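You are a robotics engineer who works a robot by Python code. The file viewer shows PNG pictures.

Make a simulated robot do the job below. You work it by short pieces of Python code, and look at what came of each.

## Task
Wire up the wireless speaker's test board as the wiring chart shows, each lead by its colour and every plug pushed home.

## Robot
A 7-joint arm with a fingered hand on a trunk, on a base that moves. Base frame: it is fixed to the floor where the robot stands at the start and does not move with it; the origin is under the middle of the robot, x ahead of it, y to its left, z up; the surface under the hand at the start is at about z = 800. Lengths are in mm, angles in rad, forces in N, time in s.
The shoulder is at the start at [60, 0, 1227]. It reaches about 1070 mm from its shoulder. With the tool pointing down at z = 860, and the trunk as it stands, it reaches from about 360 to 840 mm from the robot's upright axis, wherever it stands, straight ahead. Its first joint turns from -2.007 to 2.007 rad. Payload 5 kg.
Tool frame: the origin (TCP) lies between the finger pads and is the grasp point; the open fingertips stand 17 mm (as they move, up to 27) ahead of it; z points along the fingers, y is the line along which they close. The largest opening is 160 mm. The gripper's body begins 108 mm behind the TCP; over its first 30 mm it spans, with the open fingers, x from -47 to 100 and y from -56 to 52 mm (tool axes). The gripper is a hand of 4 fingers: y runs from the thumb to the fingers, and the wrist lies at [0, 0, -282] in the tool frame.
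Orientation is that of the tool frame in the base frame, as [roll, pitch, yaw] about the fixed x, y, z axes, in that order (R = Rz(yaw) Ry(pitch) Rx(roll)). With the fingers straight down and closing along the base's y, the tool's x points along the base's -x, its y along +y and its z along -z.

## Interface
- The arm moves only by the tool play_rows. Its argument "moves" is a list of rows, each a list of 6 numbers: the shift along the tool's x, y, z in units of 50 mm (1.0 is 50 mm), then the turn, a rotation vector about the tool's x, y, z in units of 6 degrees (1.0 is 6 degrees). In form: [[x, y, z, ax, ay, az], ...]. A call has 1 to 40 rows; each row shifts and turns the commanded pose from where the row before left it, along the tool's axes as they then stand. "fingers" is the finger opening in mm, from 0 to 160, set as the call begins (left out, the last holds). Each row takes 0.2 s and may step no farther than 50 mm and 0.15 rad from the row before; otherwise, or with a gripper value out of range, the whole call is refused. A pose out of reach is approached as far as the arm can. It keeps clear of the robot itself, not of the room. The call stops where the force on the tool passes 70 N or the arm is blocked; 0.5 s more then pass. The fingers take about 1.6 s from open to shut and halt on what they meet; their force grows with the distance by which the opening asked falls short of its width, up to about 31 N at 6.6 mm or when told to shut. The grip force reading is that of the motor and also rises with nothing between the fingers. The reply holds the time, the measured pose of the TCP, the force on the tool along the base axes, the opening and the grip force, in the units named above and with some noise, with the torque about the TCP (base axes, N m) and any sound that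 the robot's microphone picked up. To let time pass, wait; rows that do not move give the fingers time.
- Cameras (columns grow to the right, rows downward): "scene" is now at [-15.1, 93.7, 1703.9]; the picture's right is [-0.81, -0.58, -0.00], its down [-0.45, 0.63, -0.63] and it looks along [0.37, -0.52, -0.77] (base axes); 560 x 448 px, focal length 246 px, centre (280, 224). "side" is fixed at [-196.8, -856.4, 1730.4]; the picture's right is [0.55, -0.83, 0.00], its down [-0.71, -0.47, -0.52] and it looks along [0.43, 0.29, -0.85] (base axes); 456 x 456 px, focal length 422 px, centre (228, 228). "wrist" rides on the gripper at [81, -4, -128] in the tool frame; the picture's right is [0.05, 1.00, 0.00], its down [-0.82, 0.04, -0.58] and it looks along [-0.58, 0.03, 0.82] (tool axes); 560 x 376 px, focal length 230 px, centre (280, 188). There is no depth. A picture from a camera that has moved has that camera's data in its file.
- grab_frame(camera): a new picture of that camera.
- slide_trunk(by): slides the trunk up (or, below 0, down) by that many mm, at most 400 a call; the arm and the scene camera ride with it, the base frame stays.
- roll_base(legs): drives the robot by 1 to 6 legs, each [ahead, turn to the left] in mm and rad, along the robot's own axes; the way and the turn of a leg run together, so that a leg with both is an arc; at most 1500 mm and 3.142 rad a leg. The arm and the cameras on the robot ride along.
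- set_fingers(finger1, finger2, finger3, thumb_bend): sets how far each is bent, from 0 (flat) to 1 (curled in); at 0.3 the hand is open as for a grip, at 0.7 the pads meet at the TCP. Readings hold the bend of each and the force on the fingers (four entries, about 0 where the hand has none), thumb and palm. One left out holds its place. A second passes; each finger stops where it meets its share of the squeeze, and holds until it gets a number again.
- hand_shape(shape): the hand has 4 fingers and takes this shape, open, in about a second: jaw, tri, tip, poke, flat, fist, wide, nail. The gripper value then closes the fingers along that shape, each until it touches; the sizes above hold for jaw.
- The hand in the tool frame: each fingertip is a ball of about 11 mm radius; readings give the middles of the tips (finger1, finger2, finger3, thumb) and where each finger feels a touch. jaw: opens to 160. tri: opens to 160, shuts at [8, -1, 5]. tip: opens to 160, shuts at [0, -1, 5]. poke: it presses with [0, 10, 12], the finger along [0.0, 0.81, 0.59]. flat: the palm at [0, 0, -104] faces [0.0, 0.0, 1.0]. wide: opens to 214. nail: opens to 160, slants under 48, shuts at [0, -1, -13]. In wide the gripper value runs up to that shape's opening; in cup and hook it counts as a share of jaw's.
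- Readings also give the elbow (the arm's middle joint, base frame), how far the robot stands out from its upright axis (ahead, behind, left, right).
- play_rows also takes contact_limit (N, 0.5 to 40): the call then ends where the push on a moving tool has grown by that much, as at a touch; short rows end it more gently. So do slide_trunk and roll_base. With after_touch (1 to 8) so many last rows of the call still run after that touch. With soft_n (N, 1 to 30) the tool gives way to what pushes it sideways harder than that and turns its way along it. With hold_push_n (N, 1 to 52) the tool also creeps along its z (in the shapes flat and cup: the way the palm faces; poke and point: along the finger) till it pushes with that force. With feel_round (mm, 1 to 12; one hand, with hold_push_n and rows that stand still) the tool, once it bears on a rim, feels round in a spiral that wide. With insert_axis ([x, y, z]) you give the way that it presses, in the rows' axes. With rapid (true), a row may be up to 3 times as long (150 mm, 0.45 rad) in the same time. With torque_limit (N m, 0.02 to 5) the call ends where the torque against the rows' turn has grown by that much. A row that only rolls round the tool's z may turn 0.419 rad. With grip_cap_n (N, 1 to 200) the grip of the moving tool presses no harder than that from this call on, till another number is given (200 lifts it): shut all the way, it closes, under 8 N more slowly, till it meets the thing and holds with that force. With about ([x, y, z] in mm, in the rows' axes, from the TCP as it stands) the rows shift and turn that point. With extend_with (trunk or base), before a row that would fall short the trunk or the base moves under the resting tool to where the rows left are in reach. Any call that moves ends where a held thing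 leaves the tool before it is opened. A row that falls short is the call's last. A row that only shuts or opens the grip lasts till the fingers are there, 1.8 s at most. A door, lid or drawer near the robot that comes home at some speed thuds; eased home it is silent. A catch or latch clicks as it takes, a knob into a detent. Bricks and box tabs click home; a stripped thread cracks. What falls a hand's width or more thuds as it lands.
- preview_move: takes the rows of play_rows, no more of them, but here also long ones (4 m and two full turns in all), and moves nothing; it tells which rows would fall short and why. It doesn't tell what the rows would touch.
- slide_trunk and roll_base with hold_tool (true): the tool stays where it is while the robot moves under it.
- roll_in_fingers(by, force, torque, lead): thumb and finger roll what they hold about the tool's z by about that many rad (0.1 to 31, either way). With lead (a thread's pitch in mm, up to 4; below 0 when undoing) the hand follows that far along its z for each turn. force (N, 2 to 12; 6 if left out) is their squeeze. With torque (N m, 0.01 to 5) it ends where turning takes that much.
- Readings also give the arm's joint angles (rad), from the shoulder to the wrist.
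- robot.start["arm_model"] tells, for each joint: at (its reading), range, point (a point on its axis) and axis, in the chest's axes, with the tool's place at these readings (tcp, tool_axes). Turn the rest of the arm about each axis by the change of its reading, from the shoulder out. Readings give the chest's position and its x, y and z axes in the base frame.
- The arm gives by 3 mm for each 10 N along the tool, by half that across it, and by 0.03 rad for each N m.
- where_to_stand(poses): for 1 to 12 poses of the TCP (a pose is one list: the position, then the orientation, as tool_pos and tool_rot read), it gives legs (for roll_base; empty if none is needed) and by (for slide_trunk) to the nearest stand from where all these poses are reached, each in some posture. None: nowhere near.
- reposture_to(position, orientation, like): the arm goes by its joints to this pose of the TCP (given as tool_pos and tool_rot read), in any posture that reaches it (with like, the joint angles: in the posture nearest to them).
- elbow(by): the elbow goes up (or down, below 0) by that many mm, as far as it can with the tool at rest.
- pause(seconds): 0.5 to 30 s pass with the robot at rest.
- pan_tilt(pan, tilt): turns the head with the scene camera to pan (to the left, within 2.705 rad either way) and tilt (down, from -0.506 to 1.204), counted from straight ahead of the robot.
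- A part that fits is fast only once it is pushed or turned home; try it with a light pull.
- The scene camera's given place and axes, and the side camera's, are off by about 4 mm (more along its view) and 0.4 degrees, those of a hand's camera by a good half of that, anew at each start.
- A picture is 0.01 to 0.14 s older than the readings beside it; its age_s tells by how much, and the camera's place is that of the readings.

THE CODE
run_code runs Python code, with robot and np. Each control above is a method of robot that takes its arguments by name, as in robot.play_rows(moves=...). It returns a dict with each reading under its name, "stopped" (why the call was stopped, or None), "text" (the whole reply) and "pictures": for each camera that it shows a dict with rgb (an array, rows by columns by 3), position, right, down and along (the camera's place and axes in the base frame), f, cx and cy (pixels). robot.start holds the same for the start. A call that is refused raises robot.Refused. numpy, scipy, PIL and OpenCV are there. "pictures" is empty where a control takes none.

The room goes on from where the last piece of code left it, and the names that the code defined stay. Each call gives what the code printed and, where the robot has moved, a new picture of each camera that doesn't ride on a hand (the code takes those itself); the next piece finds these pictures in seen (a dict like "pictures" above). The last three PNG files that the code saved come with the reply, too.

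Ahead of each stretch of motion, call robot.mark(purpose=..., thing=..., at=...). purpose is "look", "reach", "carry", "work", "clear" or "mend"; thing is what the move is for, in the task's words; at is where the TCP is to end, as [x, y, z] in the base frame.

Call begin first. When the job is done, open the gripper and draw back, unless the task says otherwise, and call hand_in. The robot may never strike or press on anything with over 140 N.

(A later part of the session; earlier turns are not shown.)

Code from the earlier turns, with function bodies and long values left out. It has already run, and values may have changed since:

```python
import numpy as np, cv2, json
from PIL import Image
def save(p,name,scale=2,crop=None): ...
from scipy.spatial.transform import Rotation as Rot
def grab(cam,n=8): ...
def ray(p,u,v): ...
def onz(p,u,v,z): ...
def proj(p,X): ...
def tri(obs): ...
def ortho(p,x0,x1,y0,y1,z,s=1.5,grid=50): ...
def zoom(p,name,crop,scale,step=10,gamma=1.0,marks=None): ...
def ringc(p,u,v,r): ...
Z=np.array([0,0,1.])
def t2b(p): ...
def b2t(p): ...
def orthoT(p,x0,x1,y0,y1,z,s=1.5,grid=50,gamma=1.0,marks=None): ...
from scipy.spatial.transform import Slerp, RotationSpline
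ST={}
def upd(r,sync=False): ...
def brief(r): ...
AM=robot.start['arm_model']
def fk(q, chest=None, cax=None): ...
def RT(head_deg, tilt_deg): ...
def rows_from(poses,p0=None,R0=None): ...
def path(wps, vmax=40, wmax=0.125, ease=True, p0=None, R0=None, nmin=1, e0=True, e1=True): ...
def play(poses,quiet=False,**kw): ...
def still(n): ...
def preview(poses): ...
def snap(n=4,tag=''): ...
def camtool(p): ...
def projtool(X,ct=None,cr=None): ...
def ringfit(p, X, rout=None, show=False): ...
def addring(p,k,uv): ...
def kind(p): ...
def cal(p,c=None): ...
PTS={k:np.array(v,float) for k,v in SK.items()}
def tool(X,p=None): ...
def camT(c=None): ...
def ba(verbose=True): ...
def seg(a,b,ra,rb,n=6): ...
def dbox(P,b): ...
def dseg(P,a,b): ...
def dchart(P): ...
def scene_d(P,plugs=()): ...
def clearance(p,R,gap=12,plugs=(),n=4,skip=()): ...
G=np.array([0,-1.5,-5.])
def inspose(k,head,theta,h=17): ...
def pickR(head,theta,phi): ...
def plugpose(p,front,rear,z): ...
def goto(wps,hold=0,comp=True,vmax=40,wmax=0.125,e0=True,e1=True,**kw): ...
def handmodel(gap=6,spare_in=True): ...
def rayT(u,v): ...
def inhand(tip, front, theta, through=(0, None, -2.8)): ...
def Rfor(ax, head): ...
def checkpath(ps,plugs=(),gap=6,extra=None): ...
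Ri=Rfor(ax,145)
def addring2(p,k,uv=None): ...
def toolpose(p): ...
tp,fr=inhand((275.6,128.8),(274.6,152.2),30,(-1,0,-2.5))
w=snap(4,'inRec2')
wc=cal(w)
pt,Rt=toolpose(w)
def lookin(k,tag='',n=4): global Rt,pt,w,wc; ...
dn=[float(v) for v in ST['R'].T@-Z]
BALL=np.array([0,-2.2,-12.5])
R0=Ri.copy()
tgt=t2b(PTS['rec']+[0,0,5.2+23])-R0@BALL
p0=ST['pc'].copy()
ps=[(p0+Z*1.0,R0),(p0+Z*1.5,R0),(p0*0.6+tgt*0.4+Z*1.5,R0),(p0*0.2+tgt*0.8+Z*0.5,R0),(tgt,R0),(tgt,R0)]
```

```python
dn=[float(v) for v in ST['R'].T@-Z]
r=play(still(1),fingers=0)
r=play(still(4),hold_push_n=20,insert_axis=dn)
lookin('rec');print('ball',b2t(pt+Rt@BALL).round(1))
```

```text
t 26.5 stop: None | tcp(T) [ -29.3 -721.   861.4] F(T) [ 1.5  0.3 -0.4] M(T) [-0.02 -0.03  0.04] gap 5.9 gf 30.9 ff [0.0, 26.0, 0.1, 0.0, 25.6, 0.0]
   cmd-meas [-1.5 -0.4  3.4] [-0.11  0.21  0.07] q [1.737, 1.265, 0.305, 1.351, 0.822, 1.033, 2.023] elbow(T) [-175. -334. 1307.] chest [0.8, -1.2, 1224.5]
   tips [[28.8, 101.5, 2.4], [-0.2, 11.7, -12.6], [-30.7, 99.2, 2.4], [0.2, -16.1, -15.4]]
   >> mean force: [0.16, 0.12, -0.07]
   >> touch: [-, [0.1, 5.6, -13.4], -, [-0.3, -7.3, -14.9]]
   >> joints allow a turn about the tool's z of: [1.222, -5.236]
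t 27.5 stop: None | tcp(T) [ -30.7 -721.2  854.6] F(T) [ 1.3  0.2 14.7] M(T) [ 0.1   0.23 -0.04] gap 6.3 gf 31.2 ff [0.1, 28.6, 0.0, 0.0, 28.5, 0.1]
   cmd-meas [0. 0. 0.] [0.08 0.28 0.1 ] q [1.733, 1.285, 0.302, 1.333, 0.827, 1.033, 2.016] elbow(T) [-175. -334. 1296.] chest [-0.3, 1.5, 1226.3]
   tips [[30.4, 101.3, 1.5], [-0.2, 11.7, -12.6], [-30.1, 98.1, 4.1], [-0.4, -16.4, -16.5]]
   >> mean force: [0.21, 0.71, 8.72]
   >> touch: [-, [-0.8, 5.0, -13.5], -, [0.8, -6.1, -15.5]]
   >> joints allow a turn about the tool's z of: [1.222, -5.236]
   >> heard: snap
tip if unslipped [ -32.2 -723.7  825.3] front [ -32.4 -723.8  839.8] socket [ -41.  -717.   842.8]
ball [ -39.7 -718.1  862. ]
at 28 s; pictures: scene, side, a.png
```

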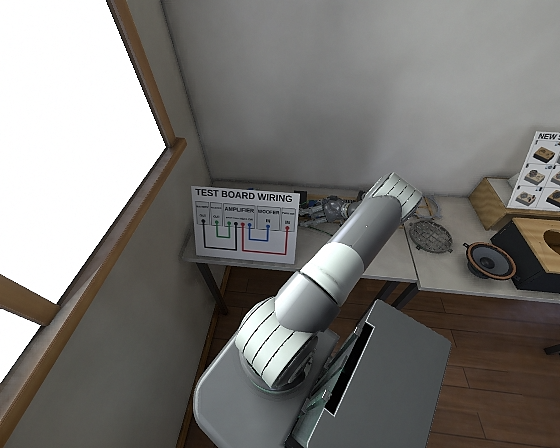

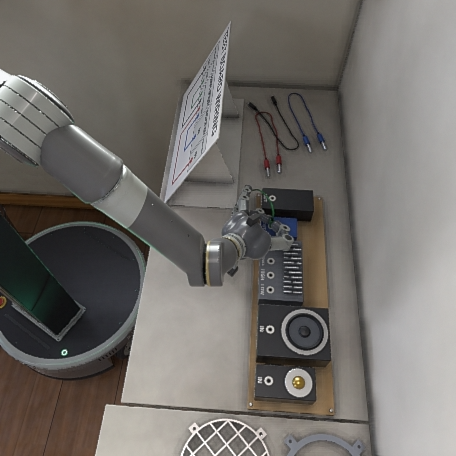

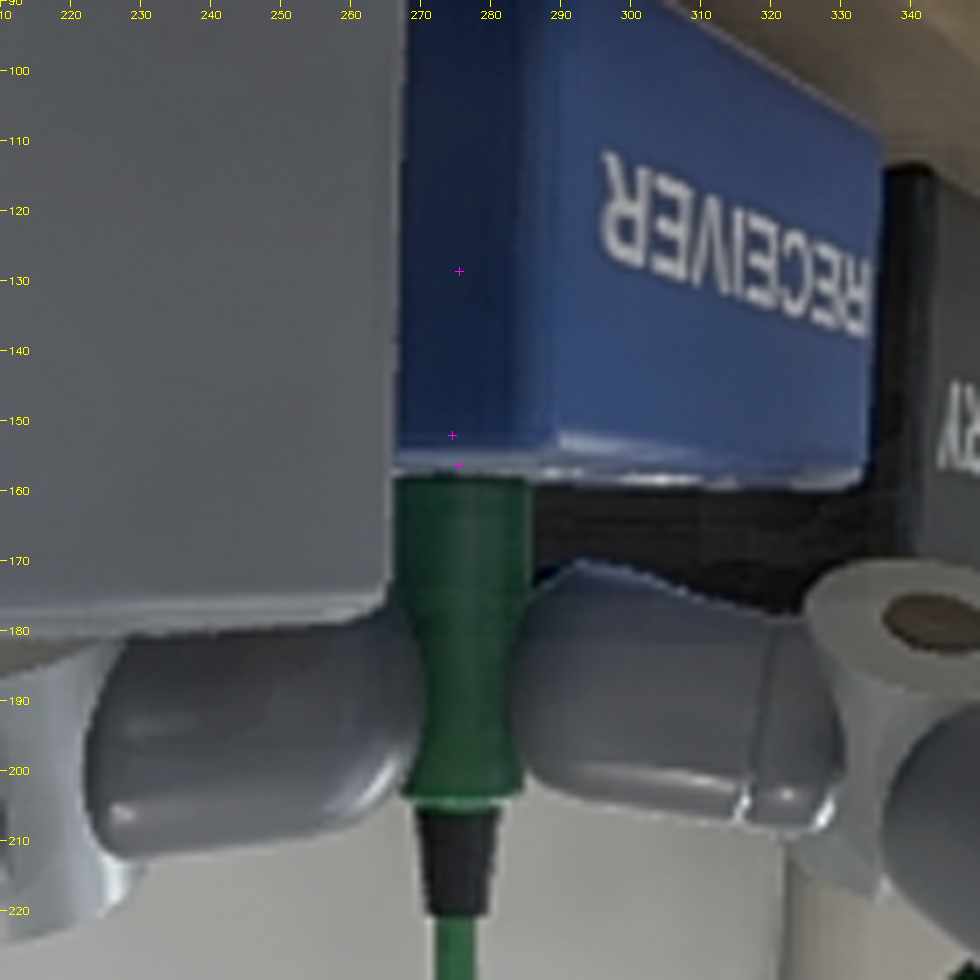

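```python
robot.mark(purpose='clear',thing='green plug in RECEIVER OUT',at=list(ST['p']+t2b([-45,32,30])))
R0=Ri.copy();ST['pc']=ST['p']-Z*2.0;p0=ST['p'].copy()
back=t2b([np.cos(np.radians(145)),np.sin(np.radians(145)),0])
r=play([(p0+Z*1.0,R0),(p0+Z*1.5,R0),(p0+Z*2+back*1,R0),(p0+Z*5+back*10,R0),(p0+Z*14+back*28,R0),(p0+Z*30+back*52,R0)],fingers=22)
w=snap(3,'offRec');save(w,'w.png',2)
```

```text
t 29.2 stop: None | tcp(T) [ -74.7 -690.3  881.4] F(T) [-0.7 -1.  -0.1] M(T) [0.   0.   0.03] gap 24.1 gf 0.1 ff [0.1, 0.0, 0.0, 0.0, 0.0, 0.1]
   cmd-meas [ 1.3 -1.   3.2] [-0.06  0.18  0.11] q [1.731, 1.192, 0.164, 1.405, 0.853, 1.183, 1.925] elbow(T) [-177. -327. 1332.] chest [0.3, -1.0, 1225.2]
   tips [[30.2, 125.0, -14.6], [-0.2, 20.9, -11.8], [-30.4, 123.7, -13.8], [0.0, -25.3, -14.2]]
   >> joints allow a turn about the tool's z of: [1.222, -5.061]
at 29 s; pictures: scene, side, w.png
```

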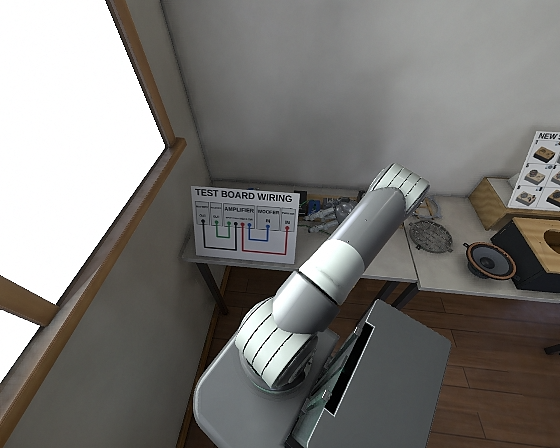

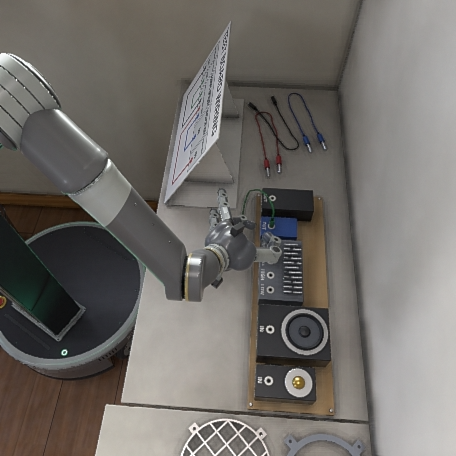

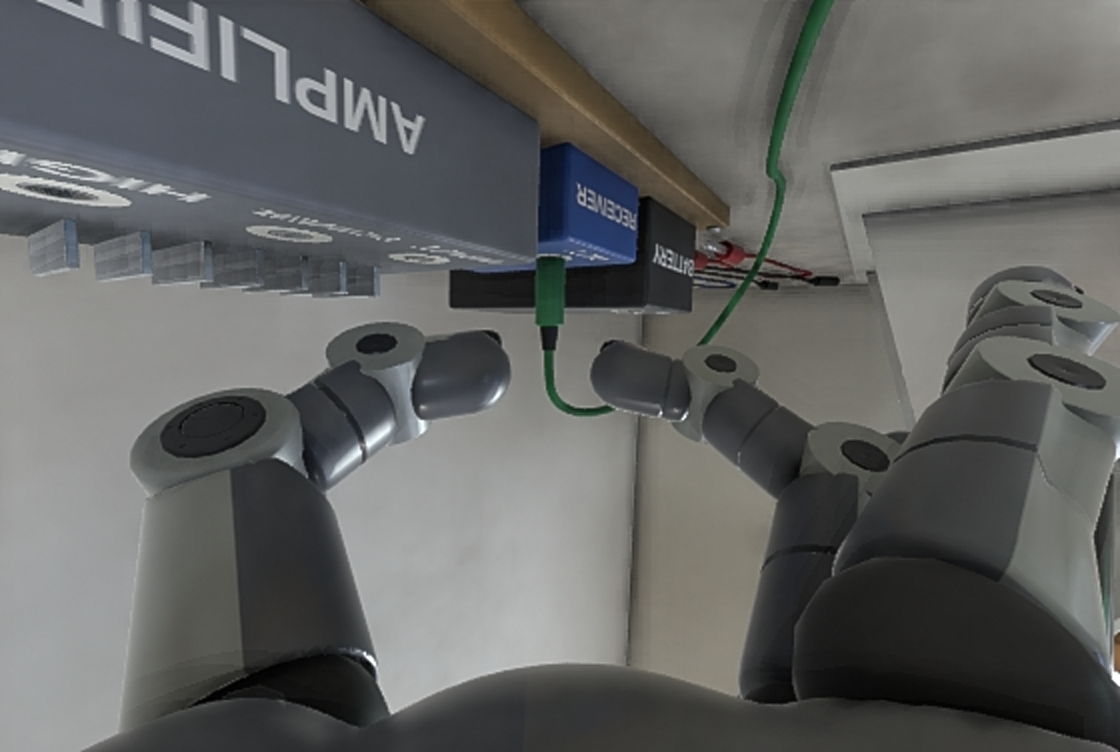

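```python
wc=cal(w)
for uv in ((386,85),(390,60),(398,30),(410,2)): print(b2t(onz(wc,*uv,801)).round(0))
S=grab('side',6);zoom(S,'s.png',(170,180,290,320),7,gamma=0.7);
C=grab('scene',6);zoom(C,'c.png',(285,180,420,280),8,gamma=0.7);
```

```text
[  27. -647.  801.]
[ -22. -637.  801.]
[ -56. -628.  801.]
[ -76. -621.  801.]
at 29 s; pictures: s.png, c.png
```

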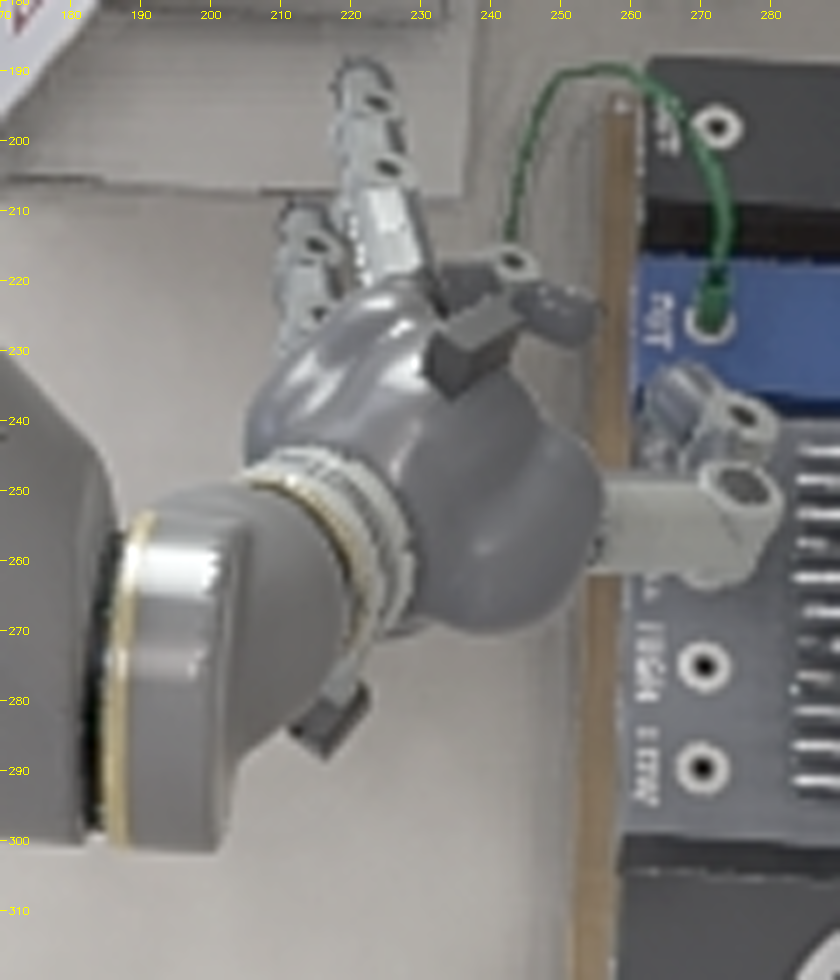

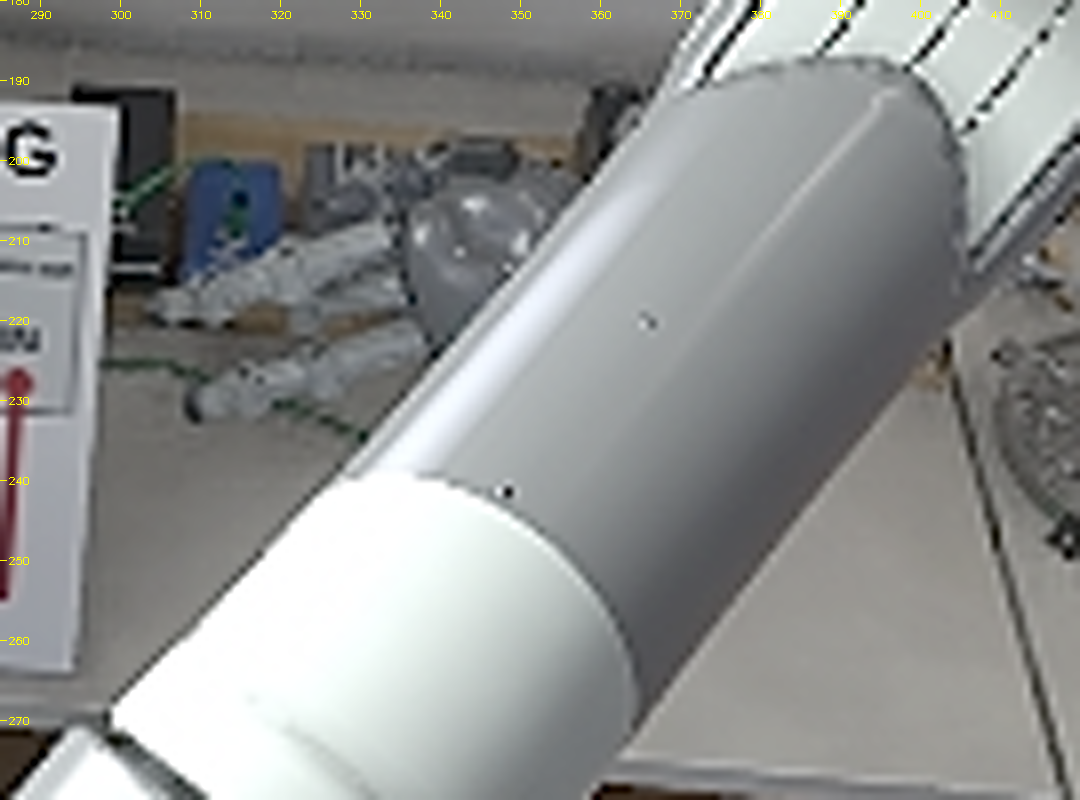

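```python
robot.mark(purpose='reach',thing='green lead, second plug',at=list(t2b([-175,-585,805])))
Rl=pickR(172,15,4)
Rm=Slerp([0,1],Rot.from_matrix([ST['Rc'],Rl]))
ps=path([(t2b([-125,-650,915]),Rm(0.35).as_matrix()),(t2b([-180,-580,905]),Rl)],vmax=35);checkpath(ps,['rec'],22)
r=play(ps+[ps[-1]])
w=snap(4,'preA');wc=cal(w);save(w,'w.png',2)
```

```text
clear: [(30.0, 'hubs', 'fins'), (39.0, 'hubs', 'm_inp'), (50.0, 'tips', 'm_inp'), (59.0, 'tips', 'm_inp'), (66.0, 'tips', 'm_inp'), (69.0, 'tips', 'm_inp'), (73.0, 'hubs', 'm_inp'), (76.0, 'hubs', 'm_inp'), (78.0, 'hubs', 'm_inp'), (79.0, 'hubs', 'm_inp'), (80.0, 'hubs', 'm_inp'), (80.0, 'hubs', 'm_inp'), (80.0, 'hubs', 'm_inp'), (80.0, 'hubs', 'm_inp')]
t 33.4 stop: None | tcp(T) [-179.3 -579.7  901.1] F(T) [-0.8  0.4 -0.2] M(T) [ 0.02  0.02 -0.01] gap 23.3 gf 0.1 ff [0.0, 0.0, 0.1, 0.0, 0.0, 0.0]
   cmd-meas [-0.7 -0.3  3.9] [-0.12  0.08  0.11] q [0.937, 0.955, -0.569, 1.58, 0.045, 0.881, 2.592] elbow(T) [  72. -364. 1422.] chest [0.3, 0.1, 1225.3]
   tips [[30.2, 125.0, -14.6], [-0.2, 20.9, -11.8], [-29.7, 123.7, -14.9], [0.0, -23.5, -13.6]]
   >> joints allow a turn about the tool's z of: [1.396, -6.283]
at 33 s; pictures: scene, side, w.png
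```

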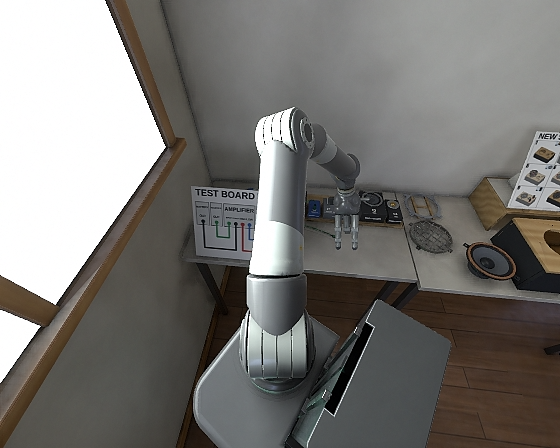

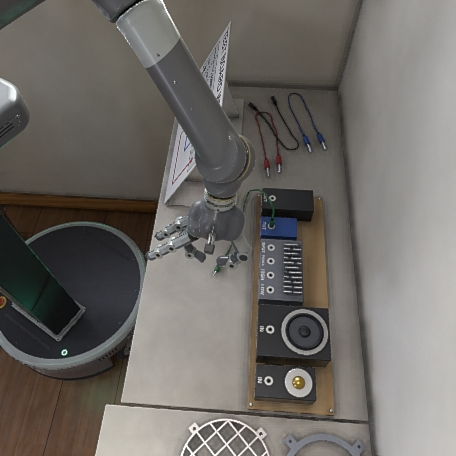

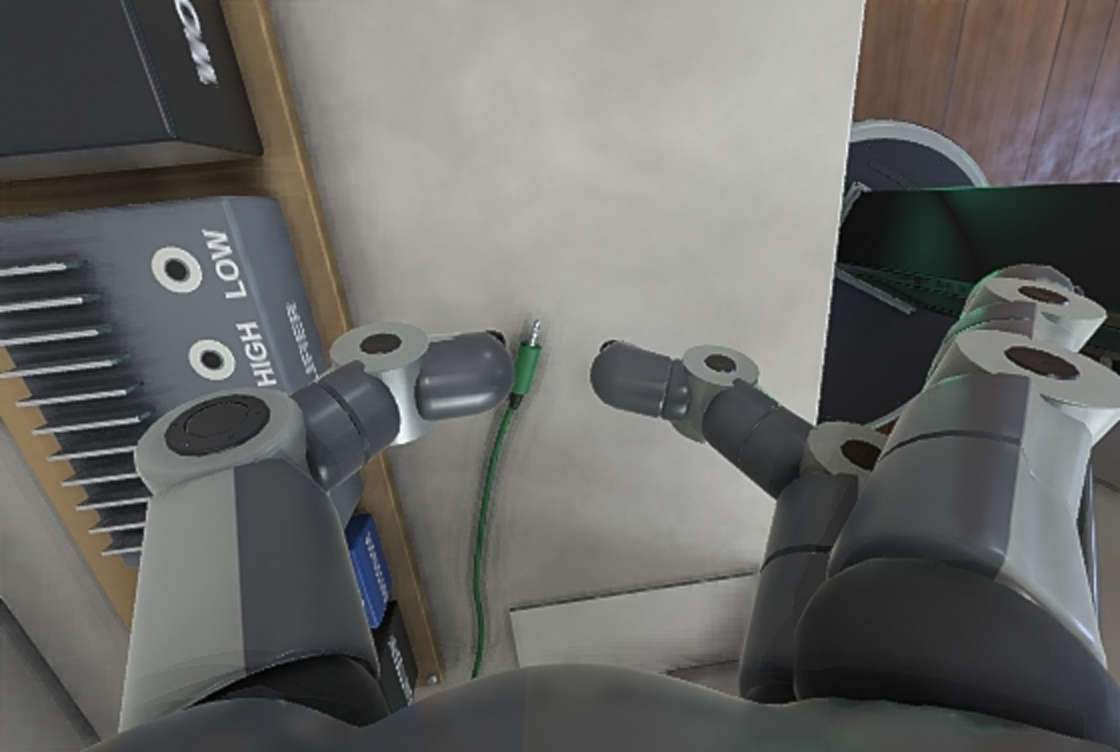

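```python
LIM=np.array(AM['range'])
def ik(p,R,q0,chest=None,cax=None,it=60):
    q=np.array(q0,float)
    for i in range(it):
        t,Rc,pts,axs=fk(q,chest,cax)
        e=np.r_[(p-t)/300,Rot.from_matrix(R@Rc.T).as_rotvec()]
        if np.linalg.norm(e)<1e-4: break
        J=np.r_[np.cross(axs,t-pts).T/300,axs.T]
        dq=J.T@np.linalg.solve(J@J.T+1e-4*np.eye(6),e);dq*=min(1,0.3/np.abs(dq).max());q=np.clip(q+dq,LIM[:,0],LIM[:,1])
    return q,np.linalg.norm(e)
def armclear(q,chest=None,cax=None):
    t,R,pts,axs=fk(q,chest,cax)
    Sx=np.r_[seg(pts[3],pts[5],62,62,14),seg(pts[5],pts[5]+R[:,2]*60,65,50,3),seg(pts[1],pts[3],70,70,8)]
    D=scene_d(b2t(Sx[:,:3]));return sorted((round(float((d-Sx[:,3]).min())),o) for o,d in D.items())[:2],b2t(pts[3]).round(),b2t(pts[5]).round()
def armpath(ps,q=None,chest=None,cax=None,every=1):
    q=ST['r']['joint angles'] if q is None else q;out=[]
    for i,(p,R) in enumerate(ps):
        q,e=ik(p,R,q,chest,cax);c,el,wr=armclear(q,chest,cax);out.append((c[0][0],c[0][1],round(e,3)))
    print('arm:',out[::every],'\n q end',q.round(2),'elbow',el,'wrist',wr);return q
print(armclear(ST['r']['joint angles']))
def greenpose(p,box,z,col='g'):
    pass
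im=zoom(w,'a.png',(240,150,290,215),14,gamma=0.8,marks=[(266,172.8),(259.7,196.0)])
for k,uv in {'low':(88,135),'high':(105.5,179.5)}.items(): print(k,addring2(w,k,uv).round(2))
ba();wc=cal(w)
a,d,L,hd=plugpose(wc,(266,172.8),(259.7,196.0),805.5);print(b2t(a).round(1),L,hd)
for th in (25,30):
    Rg=pickR(hd,th,6);gp=a-d*17.5
    armpath([(gp-Rg@G,Rg)]);print(clearance(gp-Rg@G,Rg,20,['rec'],6,skip=['table']))
```

```text
([(110, 'chart'), (225, 'm_inp')], array([  73., -364., 1422.]), array([-111., -610., 1172.]))
low [ 88.56 135.19]
high [106.11 180.09]
chi2 17.4 n 58
wrist [ 0.42 -0.59  3.44 -0.1   0.27  0.34] [0.34 0.35 0.35 0.08 0.07 0.11]
side [-0.6   0.58 -0.91 -0.04 -0.05 -0.  ] [3.33 3.25 2.31 0.18 0.19 0.2 ]
scene [-0.23 -0.2   0.56  0.01 -0.08 -0.08] [3.56 3.61 3.59 0.19 0.17 0.27]
bat [  30.8 -716.8  860.9] [1.  0.7 1.1]
high [-178.6 -717.2  852.9] [0.2 0.5 0.4]
inp [-107.1 -717.2  852.9] [0.3 0.5 0.4]
low [-214.5 -717.3  852.9] [0.3 0.5 0.4]
pow [-142.8 -717.1  852.9] [0.2 0.5 0.4]
rec [ -41.  -717.1  842.9] [0.5 0.5 0.5]
twe [-410.5 -717.9  854.5] [0.6 1.  1.2]
woo [-310.6 -717.5  868.9] [0.4 0.8 1. ]
[-154.3 -588.6  805.5] 27.526772651845004 158.7848965620182
arm: [(-5, 'chart', np.float64(0.0))] 
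 q end [ 0.8   1.28 -0.65  1.34  0.05  1.03  2.94] elbow [ 128. -403. 1304.] wrist [ -38. -660. 1055.]
[(6.0, 'thumb', 'm_inp'), (19.0, 'thumb', 'board'), (24.0, 'hubs', 'board'), (28.0, 'tips', 'board'), (36.0, 'hubs', 'm_inp'), (40.0, 'tips', 'm_inp')]
arm: [(-22, 'chart', np.float64(0.0))] 
 q end [ 0.75  1.33 -0.7   1.31  0.    1.07  2.99] elbow [ 146. -402. 1287.] wrist [ -17. -667. 1044.]
[(5.0, 'thumb', 'm_inp'), (16.0, 'thumb', 'board'), (24.0, 'hubs', 'board'), (28.0, 'tips', 'board'), (35.0, 'hubs', 'm_inp'), (37.0, 'body', 'p_rec')]
at 33 s; pictures: a.png
```

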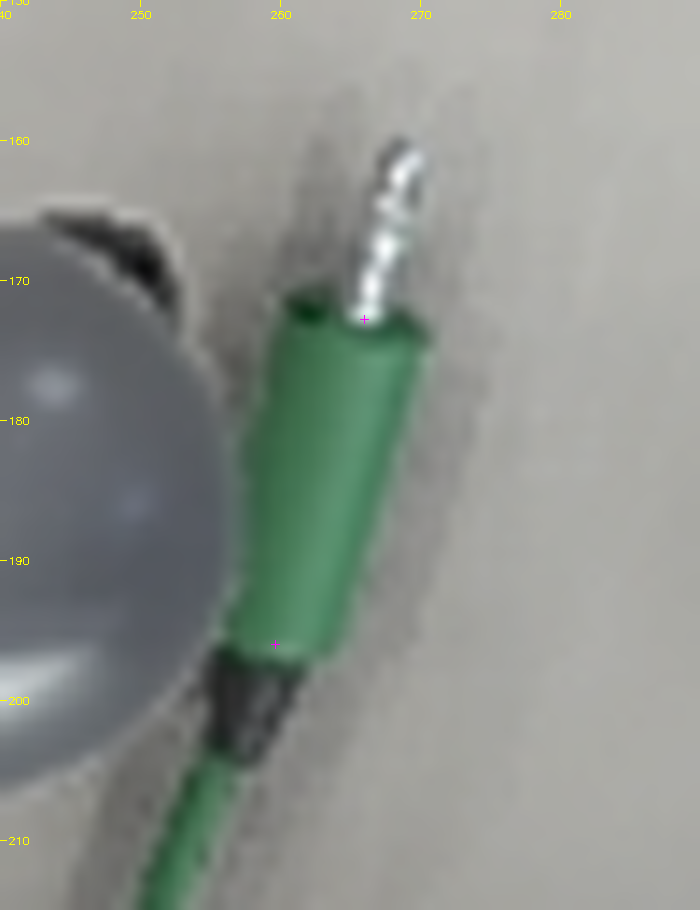

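```python
def nullscan(p,R,q0,chest=None,cax=None,n=14,step=0.18):
    q,e=ik(p,R,q0,chest,cax);out=[(0,q,e)]
    for sgn in (1,-1):
        qq=q.copy();prev=None
        for i in range(n):
            t,Rc,pts,axs=fk(qq,chest,cax);J=np.r_[np.cross(axs,t-pts).T/300,axs.T];nv=np.linalg.svd(J)[2][-1]
            if prev is None: nv*=sgn*np.sign(nv[2])
            elif nv@prev<0: nv=-nv
            prev=nv;qq,e=ik(p,R,np.clip(qq+nv*step,LIM[:,0],LIM[:,1]),chest,cax);out.append((sgn*(i+1),qq.copy(),e))
    for i,q,e in sorted(out,key=lambda o:o[0]):
        if e<2e-3 and i%2==0: c,el,wr=armclear(q,chest,cax);print('  ',i,q.round(2),c[0],el)
ch=np.array(ST['r']['chest position'])
for dz in (0,145):
  for th in (20,26):
    Rg=pickR(hd,th,5);print('trunk',dz,'theta',th);nullscan(gp-Rg@G,Rg,ST['r']['joint angles'],ch+[0,0,dz],n=10)
```

```text
trunk 0 theta 20
   -10 [ 0.51  1.85 -1.51  1.39  0.99  1.66  2.19] (-35, 'chart') [ 214. -366. 1116.]
   -8 [ 0.53  1.69 -1.33  1.39  0.86  1.45  2.3 ] (-28, 'chart') [ 212. -380. 1169.]
   -6 [ 0.58  1.54 -1.14  1.39  0.71  1.28  2.43] (-17, 'chart') [ 198. -390. 1219.]
   -4 [ 0.66  1.42 -0.96  1.39  0.53  1.13  2.57] (-6, 'chart') [ 174. -397. 1263.]
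   -2 [ 0.75  1.31 -0.78  1.39  0.33  1.03  2.73] (5, 'chart') [ 144. -401. 1297.]
   0 [ 0.85  1.23 -0.61  1.39  0.1   0.96  2.9 ] (14, 'chart') [ 110. -401. 1323.]
   2 [ 0.92  1.19 -0.49  1.39 -0.05  0.93  3.  ] (18, 'chart') [  88. -401. 1335.]
   4 [ 0.92  1.19 -0.49  1.39 -0.05  0.93  3.  ] (18, 'chart') [  88. -401. 1335.]
   6 [ 0.92  1.19 -0.49  1.39 -0.05  0.93  3.  ] (18, 'chart') [  88. -401. 1335.]
   8 [ 0.92  1.19 -0.49  1.39 -0.05  0.93  3.  ] (18, 'chart') [  88. -401. 1335.]
   10 [ 0.92  1.19 -0.49  1.39 -0.05  0.93  3.  ] (18, 'chart') [  88. -401. 1335.]
trunk 0 theta 26
   -10 [ 0.48  1.92 -1.57  1.36  0.95  1.68  2.25] (-57, 'chart') [ 219. -355. 1094.]
   -8 [ 0.5   1.76 -1.38  1.36  0.82  1.48  2.36] (-51, 'chart') [ 222. -370. 1145.]
   -6 [ 0.54  1.61 -1.2   1.36  0.67  1.31  2.49] (-40, 'chart') [ 213. -382. 1195.]
   -4 [ 0.6   1.48 -1.02  1.36  0.48  1.17  2.64] (-29, 'chart') [ 193. -392. 1239.]
   -2 [ 0.68  1.37 -0.84  1.36  0.28  1.07  2.8 ] (-19, 'chart') [ 166. -398. 1275.]
   0 [ 0.78  1.29 -0.66  1.36  0.05  1.    2.96] (-10, 'chart') [ 135. -401. 1303.]
   2 [ 0.8   1.27 -0.62  1.36 -0.01  0.99  3.  ] (-8, 'chart') [ 127. -402. 1309.]
   4 [ 0.8   1.27 -0.62  1.36 -0.01  0.99  3.  ] (-8, 'chart') [ 127. -402. 1309.]
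   6 [ 0.8   1.27 -0.62  1.36 -0.01  0.99  3.  ] (-8, 'chart') [ 127. -402. 1309.]
   8 [ 0.8   1.27 -0.62  1.36 -0.01  0.99  3.  ] (-8, 'chart') [ 127. -402. 1309.]
   10 [ 0.8   1.27 -0.62  1.36 -0.01  0.99  3.  ] (-8, 'chart') [ 127. -402. 1309.]
trunk 145 theta 20
   -10 [ 0.59  2.08 -1.52  1.14  1.2   1.53  2.41] (-19, 'chart') [ 170. -347. 1179.]
   -8 [ 0.61  1.94 -1.3   1.14  1.04  1.35  2.48] (-13, 'chart') [ 172. -368. 1221.]
   -6 [ 0.67  1.81 -1.1   1.14  0.86  1.19  2.57] (-5, 'chart') [ 162. -386. 1261.]
   -4 [ 0.74  1.7  -0.91  1.14  0.66  1.05  2.69] (5, 'chart') [ 143. -400. 1297.]
   -2 [ 0.82  1.61 -0.73  1.14  0.43  0.95  2.83] (14, 'chart') [ 118. -410. 1326.]
   0 [ 0.91  1.54 -0.56  1.14  0.18  0.88  2.98] (20, 'chart') [  90. -416. 1347.]
   2 [ 0.92  1.54 -0.54  1.14  0.16  0.88  3.  ] (20, 'chart') [  87. -416. 1349.]
   4 [ 0.92  1.54 -0.54  1.14  0.16  0.88  3.  ] (20, 'chart') [  87. -416. 1349.]
   6 [ 0.92  1.54 -0.54  1.14  0.16  0.88  3.  ] (20, 'chart') [  87. -416. 1349.]
   8 [ 0.92  1.54 -0.54  1.14  0.16  0.88  3.  ] (20, 'chart') [  87. -416. 1349.]
   10 [ 0.92  1.54 -0.54  1.14  0.16  0.88  3.  ] (20, 'chart') [  87. -416. 1349.]
trunk 145 theta 26
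   -10 [ 0.58  2.2  -1.7   1.08  1.22  1.64  2.47] (-42, 'chart') [ 164. -328. 1147.]
   -8 [ 0.58  2.06 -1.47  1.08  1.07  1.47  2.53] (-39, 'chart') [ 175. -348. 1185.]
   -6 [ 0.61  1.93 -1.26  1.08  0.89  1.31  2.62] (-31, 'chart') [ 176. -368. 1224.]
   -4 [ 0.66  1.81 -1.06  1.08  0.69  1.16  2.73] (-22, 'chart') [ 165. -385. 1260.]
   -2 [ 0.73  1.71 -0.88  1.08  0.47  1.05  2.86] (-13, 'chart') [ 147. -398. 1292.]
   0 [ 0.81  1.63 -0.7   1.08  0.23  0.97  3.  ] (-5, 'chart') [ 123. -408. 1318.]
   2 [ 0.81  1.63 -0.7   1.08  0.23  0.97  3.  ] (-5, 'chart') [ 123. -408. 1318.]
   4 [ 0.81  1.63 -0.7   1.08  0.23  0.97  3.  ] (-5, 'chart') [ 123. -408. 1318.]
   6 [ 0.81  1.63 -0.7   1.08  0.23  0.97  3.  ] (-5, 'chart') [ 123. -408. 1318.]
   8 [ 0.81  1.63 -0.7   1.08  0.23  0.97  3.  ] (-5, 'chart') [ 123. -408. 1318.]
   10 [ 0.81  1.63 -0.7   1.08  0.23  0.97  3.  ] (-5, 'chart') [ 123. -408. 1318.]
at 33 s; pictures: none, as the robot has not moved
```

```python
S=grab('side',4);Sc=cal(S);C=grab('scene',4);Cc=cal(C)
t,R,pts,axs=fk(ST['r']['joint angles'])
def drawarm(pc,crop,scale,name):
    im=zoom(pc,None,crop,scale,20,gamma=0.8)
    for P,rad in [(pts[3]*(1-f)+pts[5]*f,62) for f in (0.2,0.4,0.6,0.8,1.0)]:
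        uv=proj(pc,P);rr_=rad*pc['f']/((P-pc['position'])@pc['along'])
        cv2.circle(im,(int((uv[0]-crop[0])*scale),int((uv[1]-crop[1])*scale)),int(rr_*scale),(255,0,255),1)
    Image.fromarray(im).save(name)
drawarm(Sc,(80,0,300,280),3.5,'s.png');drawarm(Cc,(240,90,400,260),5,'c.png')
for h_ in (152,159,166):
    for th in (18,20,22):
        Rg=pickR(h_,th,4);q,e=ik(gp-Rg@G,Rg,ST['r']['joint angles']);print(h_,th,q.round(2),armclear(q)[0][0],clearance(gp-Rg@G,Rg,20,['rec'],2,skip=['table']))
```

```text
152 18 [ 0.87  1.23 -0.61  1.38  0.15  0.99  2.95] (24, 'chart') [(10.0, 'thumb', 'm_inp'), (24.0, 'thumb', 'board')]
152 20 [ 0.85  1.25 -0.63  1.37  0.13  1.01  2.97] (16, 'chart') [(9.0, 'thumb', 'm_inp'), (24.0, 'thumb', 'board')]
152 22 [ 0.83  1.27 -0.65  1.35  0.11  1.03  2.99] (8, 'chart') [(8.0, 'thumb', 'm_inp'), (23.0, 'thumb', 'board')]
159 18 [ 0.86  1.21 -0.59  1.42  0.14  0.91  2.88] (21, 'chart') [(9.0, 'thumb', 'm_inp'), (23.0, 'thumb', 'board')]
159 20 [ 0.84  1.23 -0.61  1.41  0.12  0.92  2.91] (12, 'chart') [(9.0, 'thumb', 'm_inp'), (23.0, 'thumb', 'board')]
159 22 [ 0.81  1.24 -0.63  1.4   0.1   0.94  2.93] (4, 'chart') [(8.0, 'thumb', 'm_inp'), (22.0, 'thumb', 'board')]
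166 18 [ 0.86  1.18 -0.56  1.47  0.12  0.83  2.81] (16, 'chart') [(9.0, 'thumb', 'm_inp'), (22.0, 'thumb', 'board')]
166 20 [ 0.83  1.2  -0.59  1.46  0.11  0.84  2.84] (7, 'chart') [(9.0, 'thumb', 'm_inp'), (22.0, 'thumb', 'board')]
166 22 [ 0.81  1.22 -0.61  1.45  0.09  0.85  2.87] (-2, 'chart') [(9.0, 'thumb', 'm_inp'), (22.0, 'thumb', 'board')]
at 33 s; pictures: s.png, c.png
```

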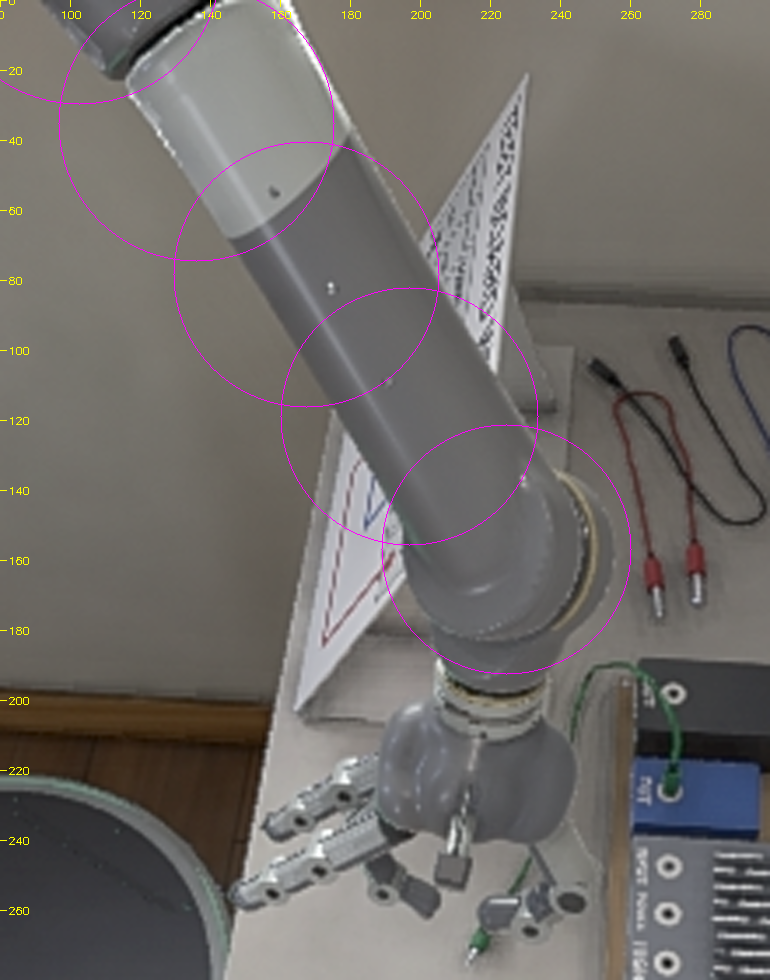

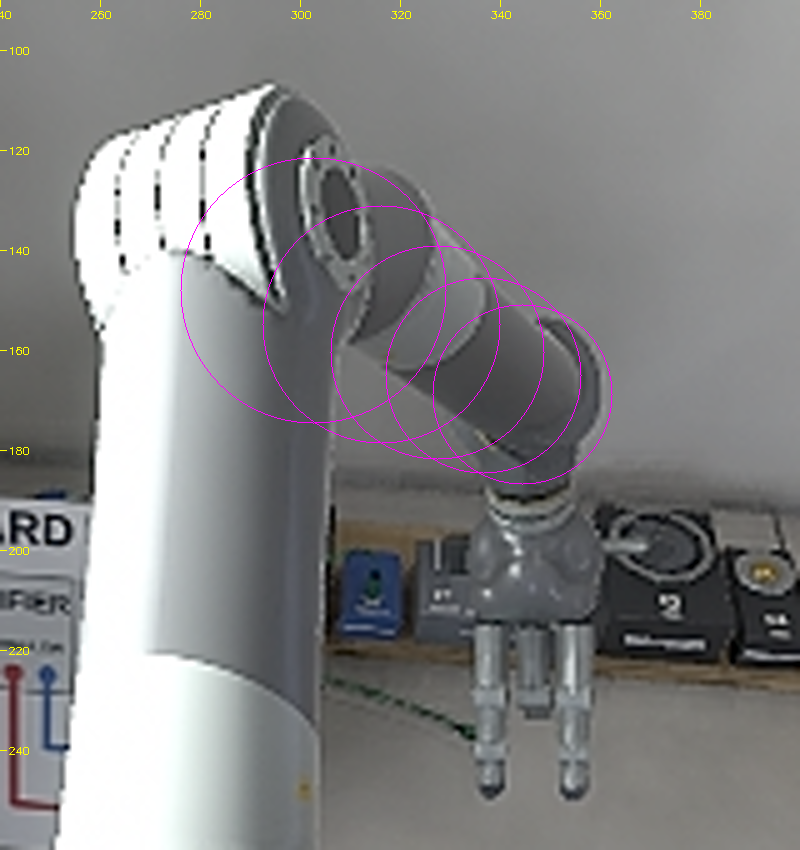

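```python
def armclear(q,chest=None,cax=None):
    t,R,pts,axs=fk(q,chest,cax)
    Sx=np.r_[seg(pts[4],pts[5],50,48,14),seg(pts[3],pts[4],70,52,4),seg(pts[5],pts[5]+R[:,2]*60,60,45,3),seg(pts[1],pts[3],70,70,8)]
    D=scene_d(b2t(Sx[:,:3]));return sorted((round(float((d-Sx[:,3]).min())),o) for o,d in D.items())[:2],b2t(pts[3]).round(),b2t(pts[5]).round()
a,d,L,hd=plugpose(wc,(265.6,172.6),(259.7,196.0),805.5);print(b2t(a).round(1),L,hd)
Rg=pickR(hd,20,4);gp=a-d*18.5
ps=path([(gp-Rg@G+Z*24+(ST['pc']-ST['p']),Rg)],vmax=30);armpath(ps);preview(ps)
r=play(ps+[ps[-1]]);print(armclear(r['joint angles']))
w=snap(4,'nearA');wc=cal(w)
im=zoom(w,'a.png',(200,110,360,230),7,gamma=0.8,marks=proj(wc,np.array([a,gp,a-d*L])))
```

```text
[-154.6 -589.   805.5] 27.64098360881548 159.75601434888307
arm: [(108, 'chart', np.float64(0.0)), (90, 'chart', np.float64(0.0)), (66, 'chart', np.float64(0.0)), (52, 'chart', np.float64(0.0)), (44, 'chart', np.float64(0.0))] 
 q end [ 0.83  1.17 -0.62  1.44  0.09  0.95  2.88] elbow [ 116. -393. 1346.] wrist [ -55. -644. 1093.]
every row is in reach
fingertips at the last pose, as now bent (base frame): [[127.0, -467.0, 858.0], [170.0, -564.0, 837.0], [182.0, -458.0, 837.0], [178.0, -609.0, 836.0]]
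t 35.1 stop: None | tcp(T) [-138.  -592.3  823.7] F(T) [ 0.4 -0.9  0.1] M(T) [0.01 0.02 0.01] gap 23.3 gf 0.1 ff [0.0, 0.0, 0.0, 0.1, 0.1, 0.1]
   cmd-meas [-0.9 -1.1  5.1] [-0.11  0.05  0.06] q [0.775, 1.216, -0.705, 1.442, 0.209, 0.969, 2.803] elbow(T) [ 137. -397. 1334.] chest [0.3, 0.1, 1225.1]
   tips [[30.2, 125.0, -14.6], [-0.2, 20.9, -11.8], [-29.7, 123.7, -14.9], [0.0, -23.5, -13.6]]
   >> joints allow a turn about the tool's z of: [0.873, -6.283]
([(36, 'chart'), (143, 'm_inp')], array([ 133., -395., 1331.]), array([ -54., -643., 1088.]))
at 35 s; pictures: scene, side, a.png
```

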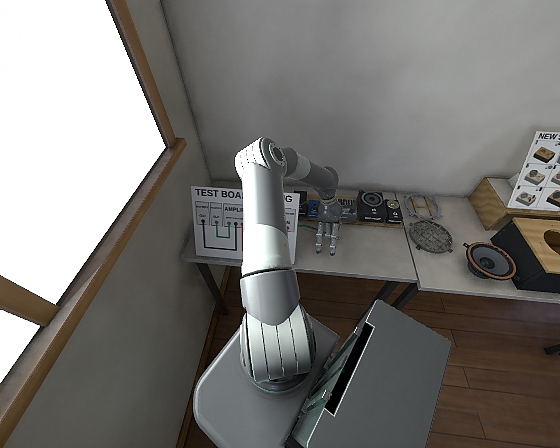

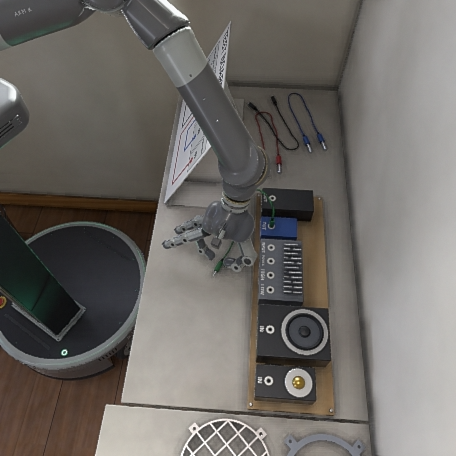

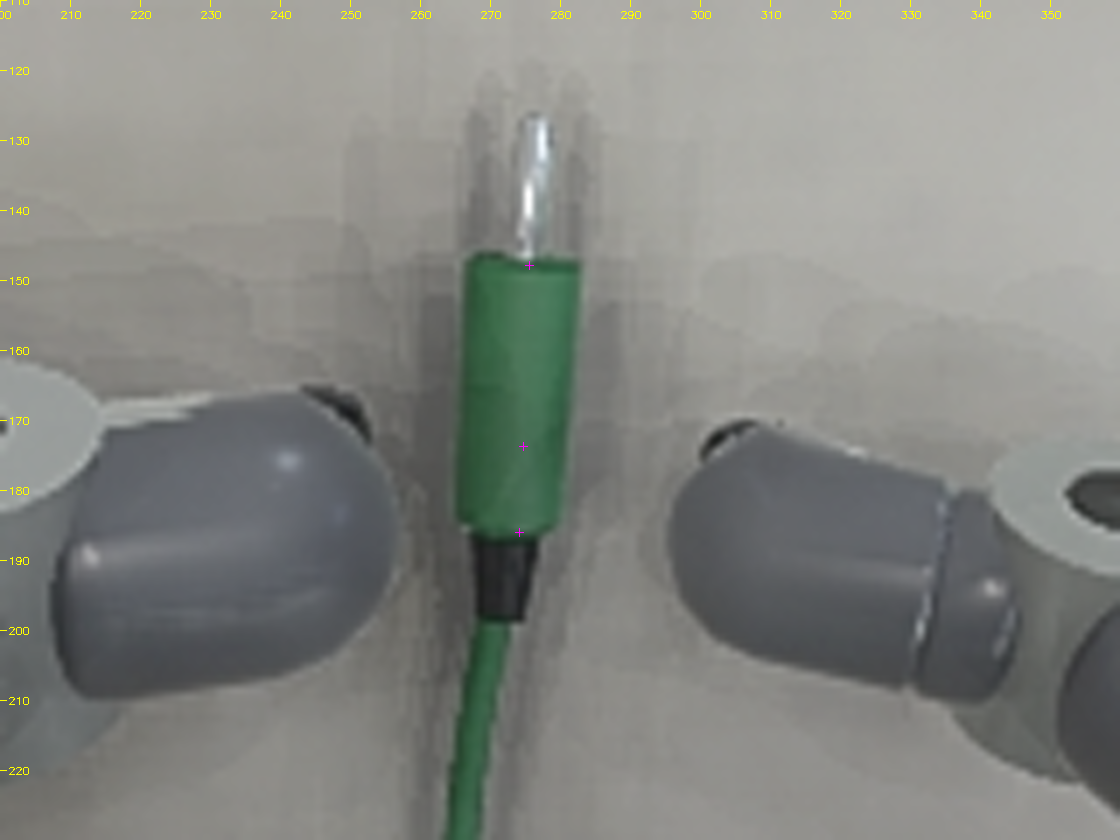

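```python
def sync(p=None):
    # take the commanded pose to be the one the wrist camera reports
    p=robot.grab_frame(camera='wrist')['pictures']['wrist'] if p is None else p
    ST['pc'],ST['Rc']=toolpose(p)
def touchdown(gp,Rg,extra=7):
    tgt=gp-Rg@G
    ps=path([(tgt+Z*5,Rg)],vmax=8,ease=False)+[(tgt+Z*k,Rg) for k in np.arange(3,-extra-0.1,-2.0)]
    r=play(ps,contact_limit=3);print('grip point',b2t(ST['p']+ST['R']@G).round(1));return r
def pinch(cap=14,push=4):
    dn=[float(v) for v in ST['R'].T@-Z]
    return play(still(3),fingers=0,grip_cap_n=cap,hold_push_n=push,insert_axis=dn)
def handzoom(tag,marks=None,n=4):
    global w,wc,pt,Rt
    w=snap(n,tag);wc=cal(w);pt,Rt=toolpose(w)
    zoom(w,'a.png',(205,85,350,230),7,gamma=0.75,marks=marks)
a,d,L,hd=plugpose(wc,(274.7,147.3),(272.3,185.3),805.5);print(b2t(a).round(1),L,hd)
gp=a-d*18.5;Rg=pickR(hd,20,4);sync(w)
r=touchdown(gp,Rg)
if r['stopped'] and abs((ST['p']+ST['R']@G)[2]-806)<3:
    r=pinch()
    handzoom('gripA')
    print(armclear(r['joint angles']))
```

```text
[-155.2 -589.5  805.5] 27.476375729013903 158.22615993137998
t 37.0 stop: stopped in row 7: the force on the tool changed by as much as was asked; the commanded pose now lies on the row's line, as far along as the tool got | tcp(T) [-139.  -593.6  802.1] F(T) [ 1.2 -0.3  0.7] M(T) [-0.01 -0.02  0.01] gap 23.3 gf 0.0 ff [0.0, 0.0, 0.0, 0.0, 0.7, 0.0]
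   cmd-meas [0. 0. 0.] [-0.25 -0.02 -0.22] q [0.766, 1.278, -0.735, 1.407, 0.274, 0.986, 2.791] elbow(T) [ 135. -399. 1310.] chest [-0.1, -0.4, 1224.6]
   tips [[30.2, 125.0, -14.6], [-0.2, 20.9, -11.8], [-29.7, 123.7, -14.9], [0.0, -23.5, -13.6]]
   >> touch: [-, -, -, [-7.8, -25.0, -1.9]]
   >> joints allow a turn about the tool's z of: [0.698, -6.283]
   >> stopped in row 7: the force on the tool changed by as much as was asked; the commanded pose now lies on the row's line, as far along as the tool got
grip point [-138.1 -596.   806.7]
t 39.3 stop: None | tcp(T) [-138.6 -591.3  802.5] F(T) [1.3 1.1 5.2] M(T) [ 0.34 -0.23  0.03] gap 3.4 gf 13.9 ff [0.0, 10.2, 3.5, 0.1, 10.4, 0.0]
   cmd-meas [0. 0. 0.] [-0.66  0.44 -0.26] q [0.771, 1.279, -0.733, 1.401, 0.269, 1.0, 2.782] elbow(T) [ 135. -399. 1307.] chest [-0.3, -0.1, 1224.6]
   tips [[29.5, 103.8, -0.2], [0.3, 10.6, -12.2], [-30.0, 113.9, -7.8], [-0.3, -17.2, -13.9]]
   >> mean force: [-0.03, 1.24, 4.67]
   >> touch: [-, [0.8, 3.1, -4.1], [-33.0, 113.7, 1.4], [0.7, -7.9, -4.7]]
   >> joints allow a turn about the tool's z of: [0.698, -6.283]
([(24, 'chart'), (123, 'm_inp')], array([ 135., -400., 1308.]), array([ -57., -647., 1067.]))
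at 39 s; pictures: scene, side, a.png
```

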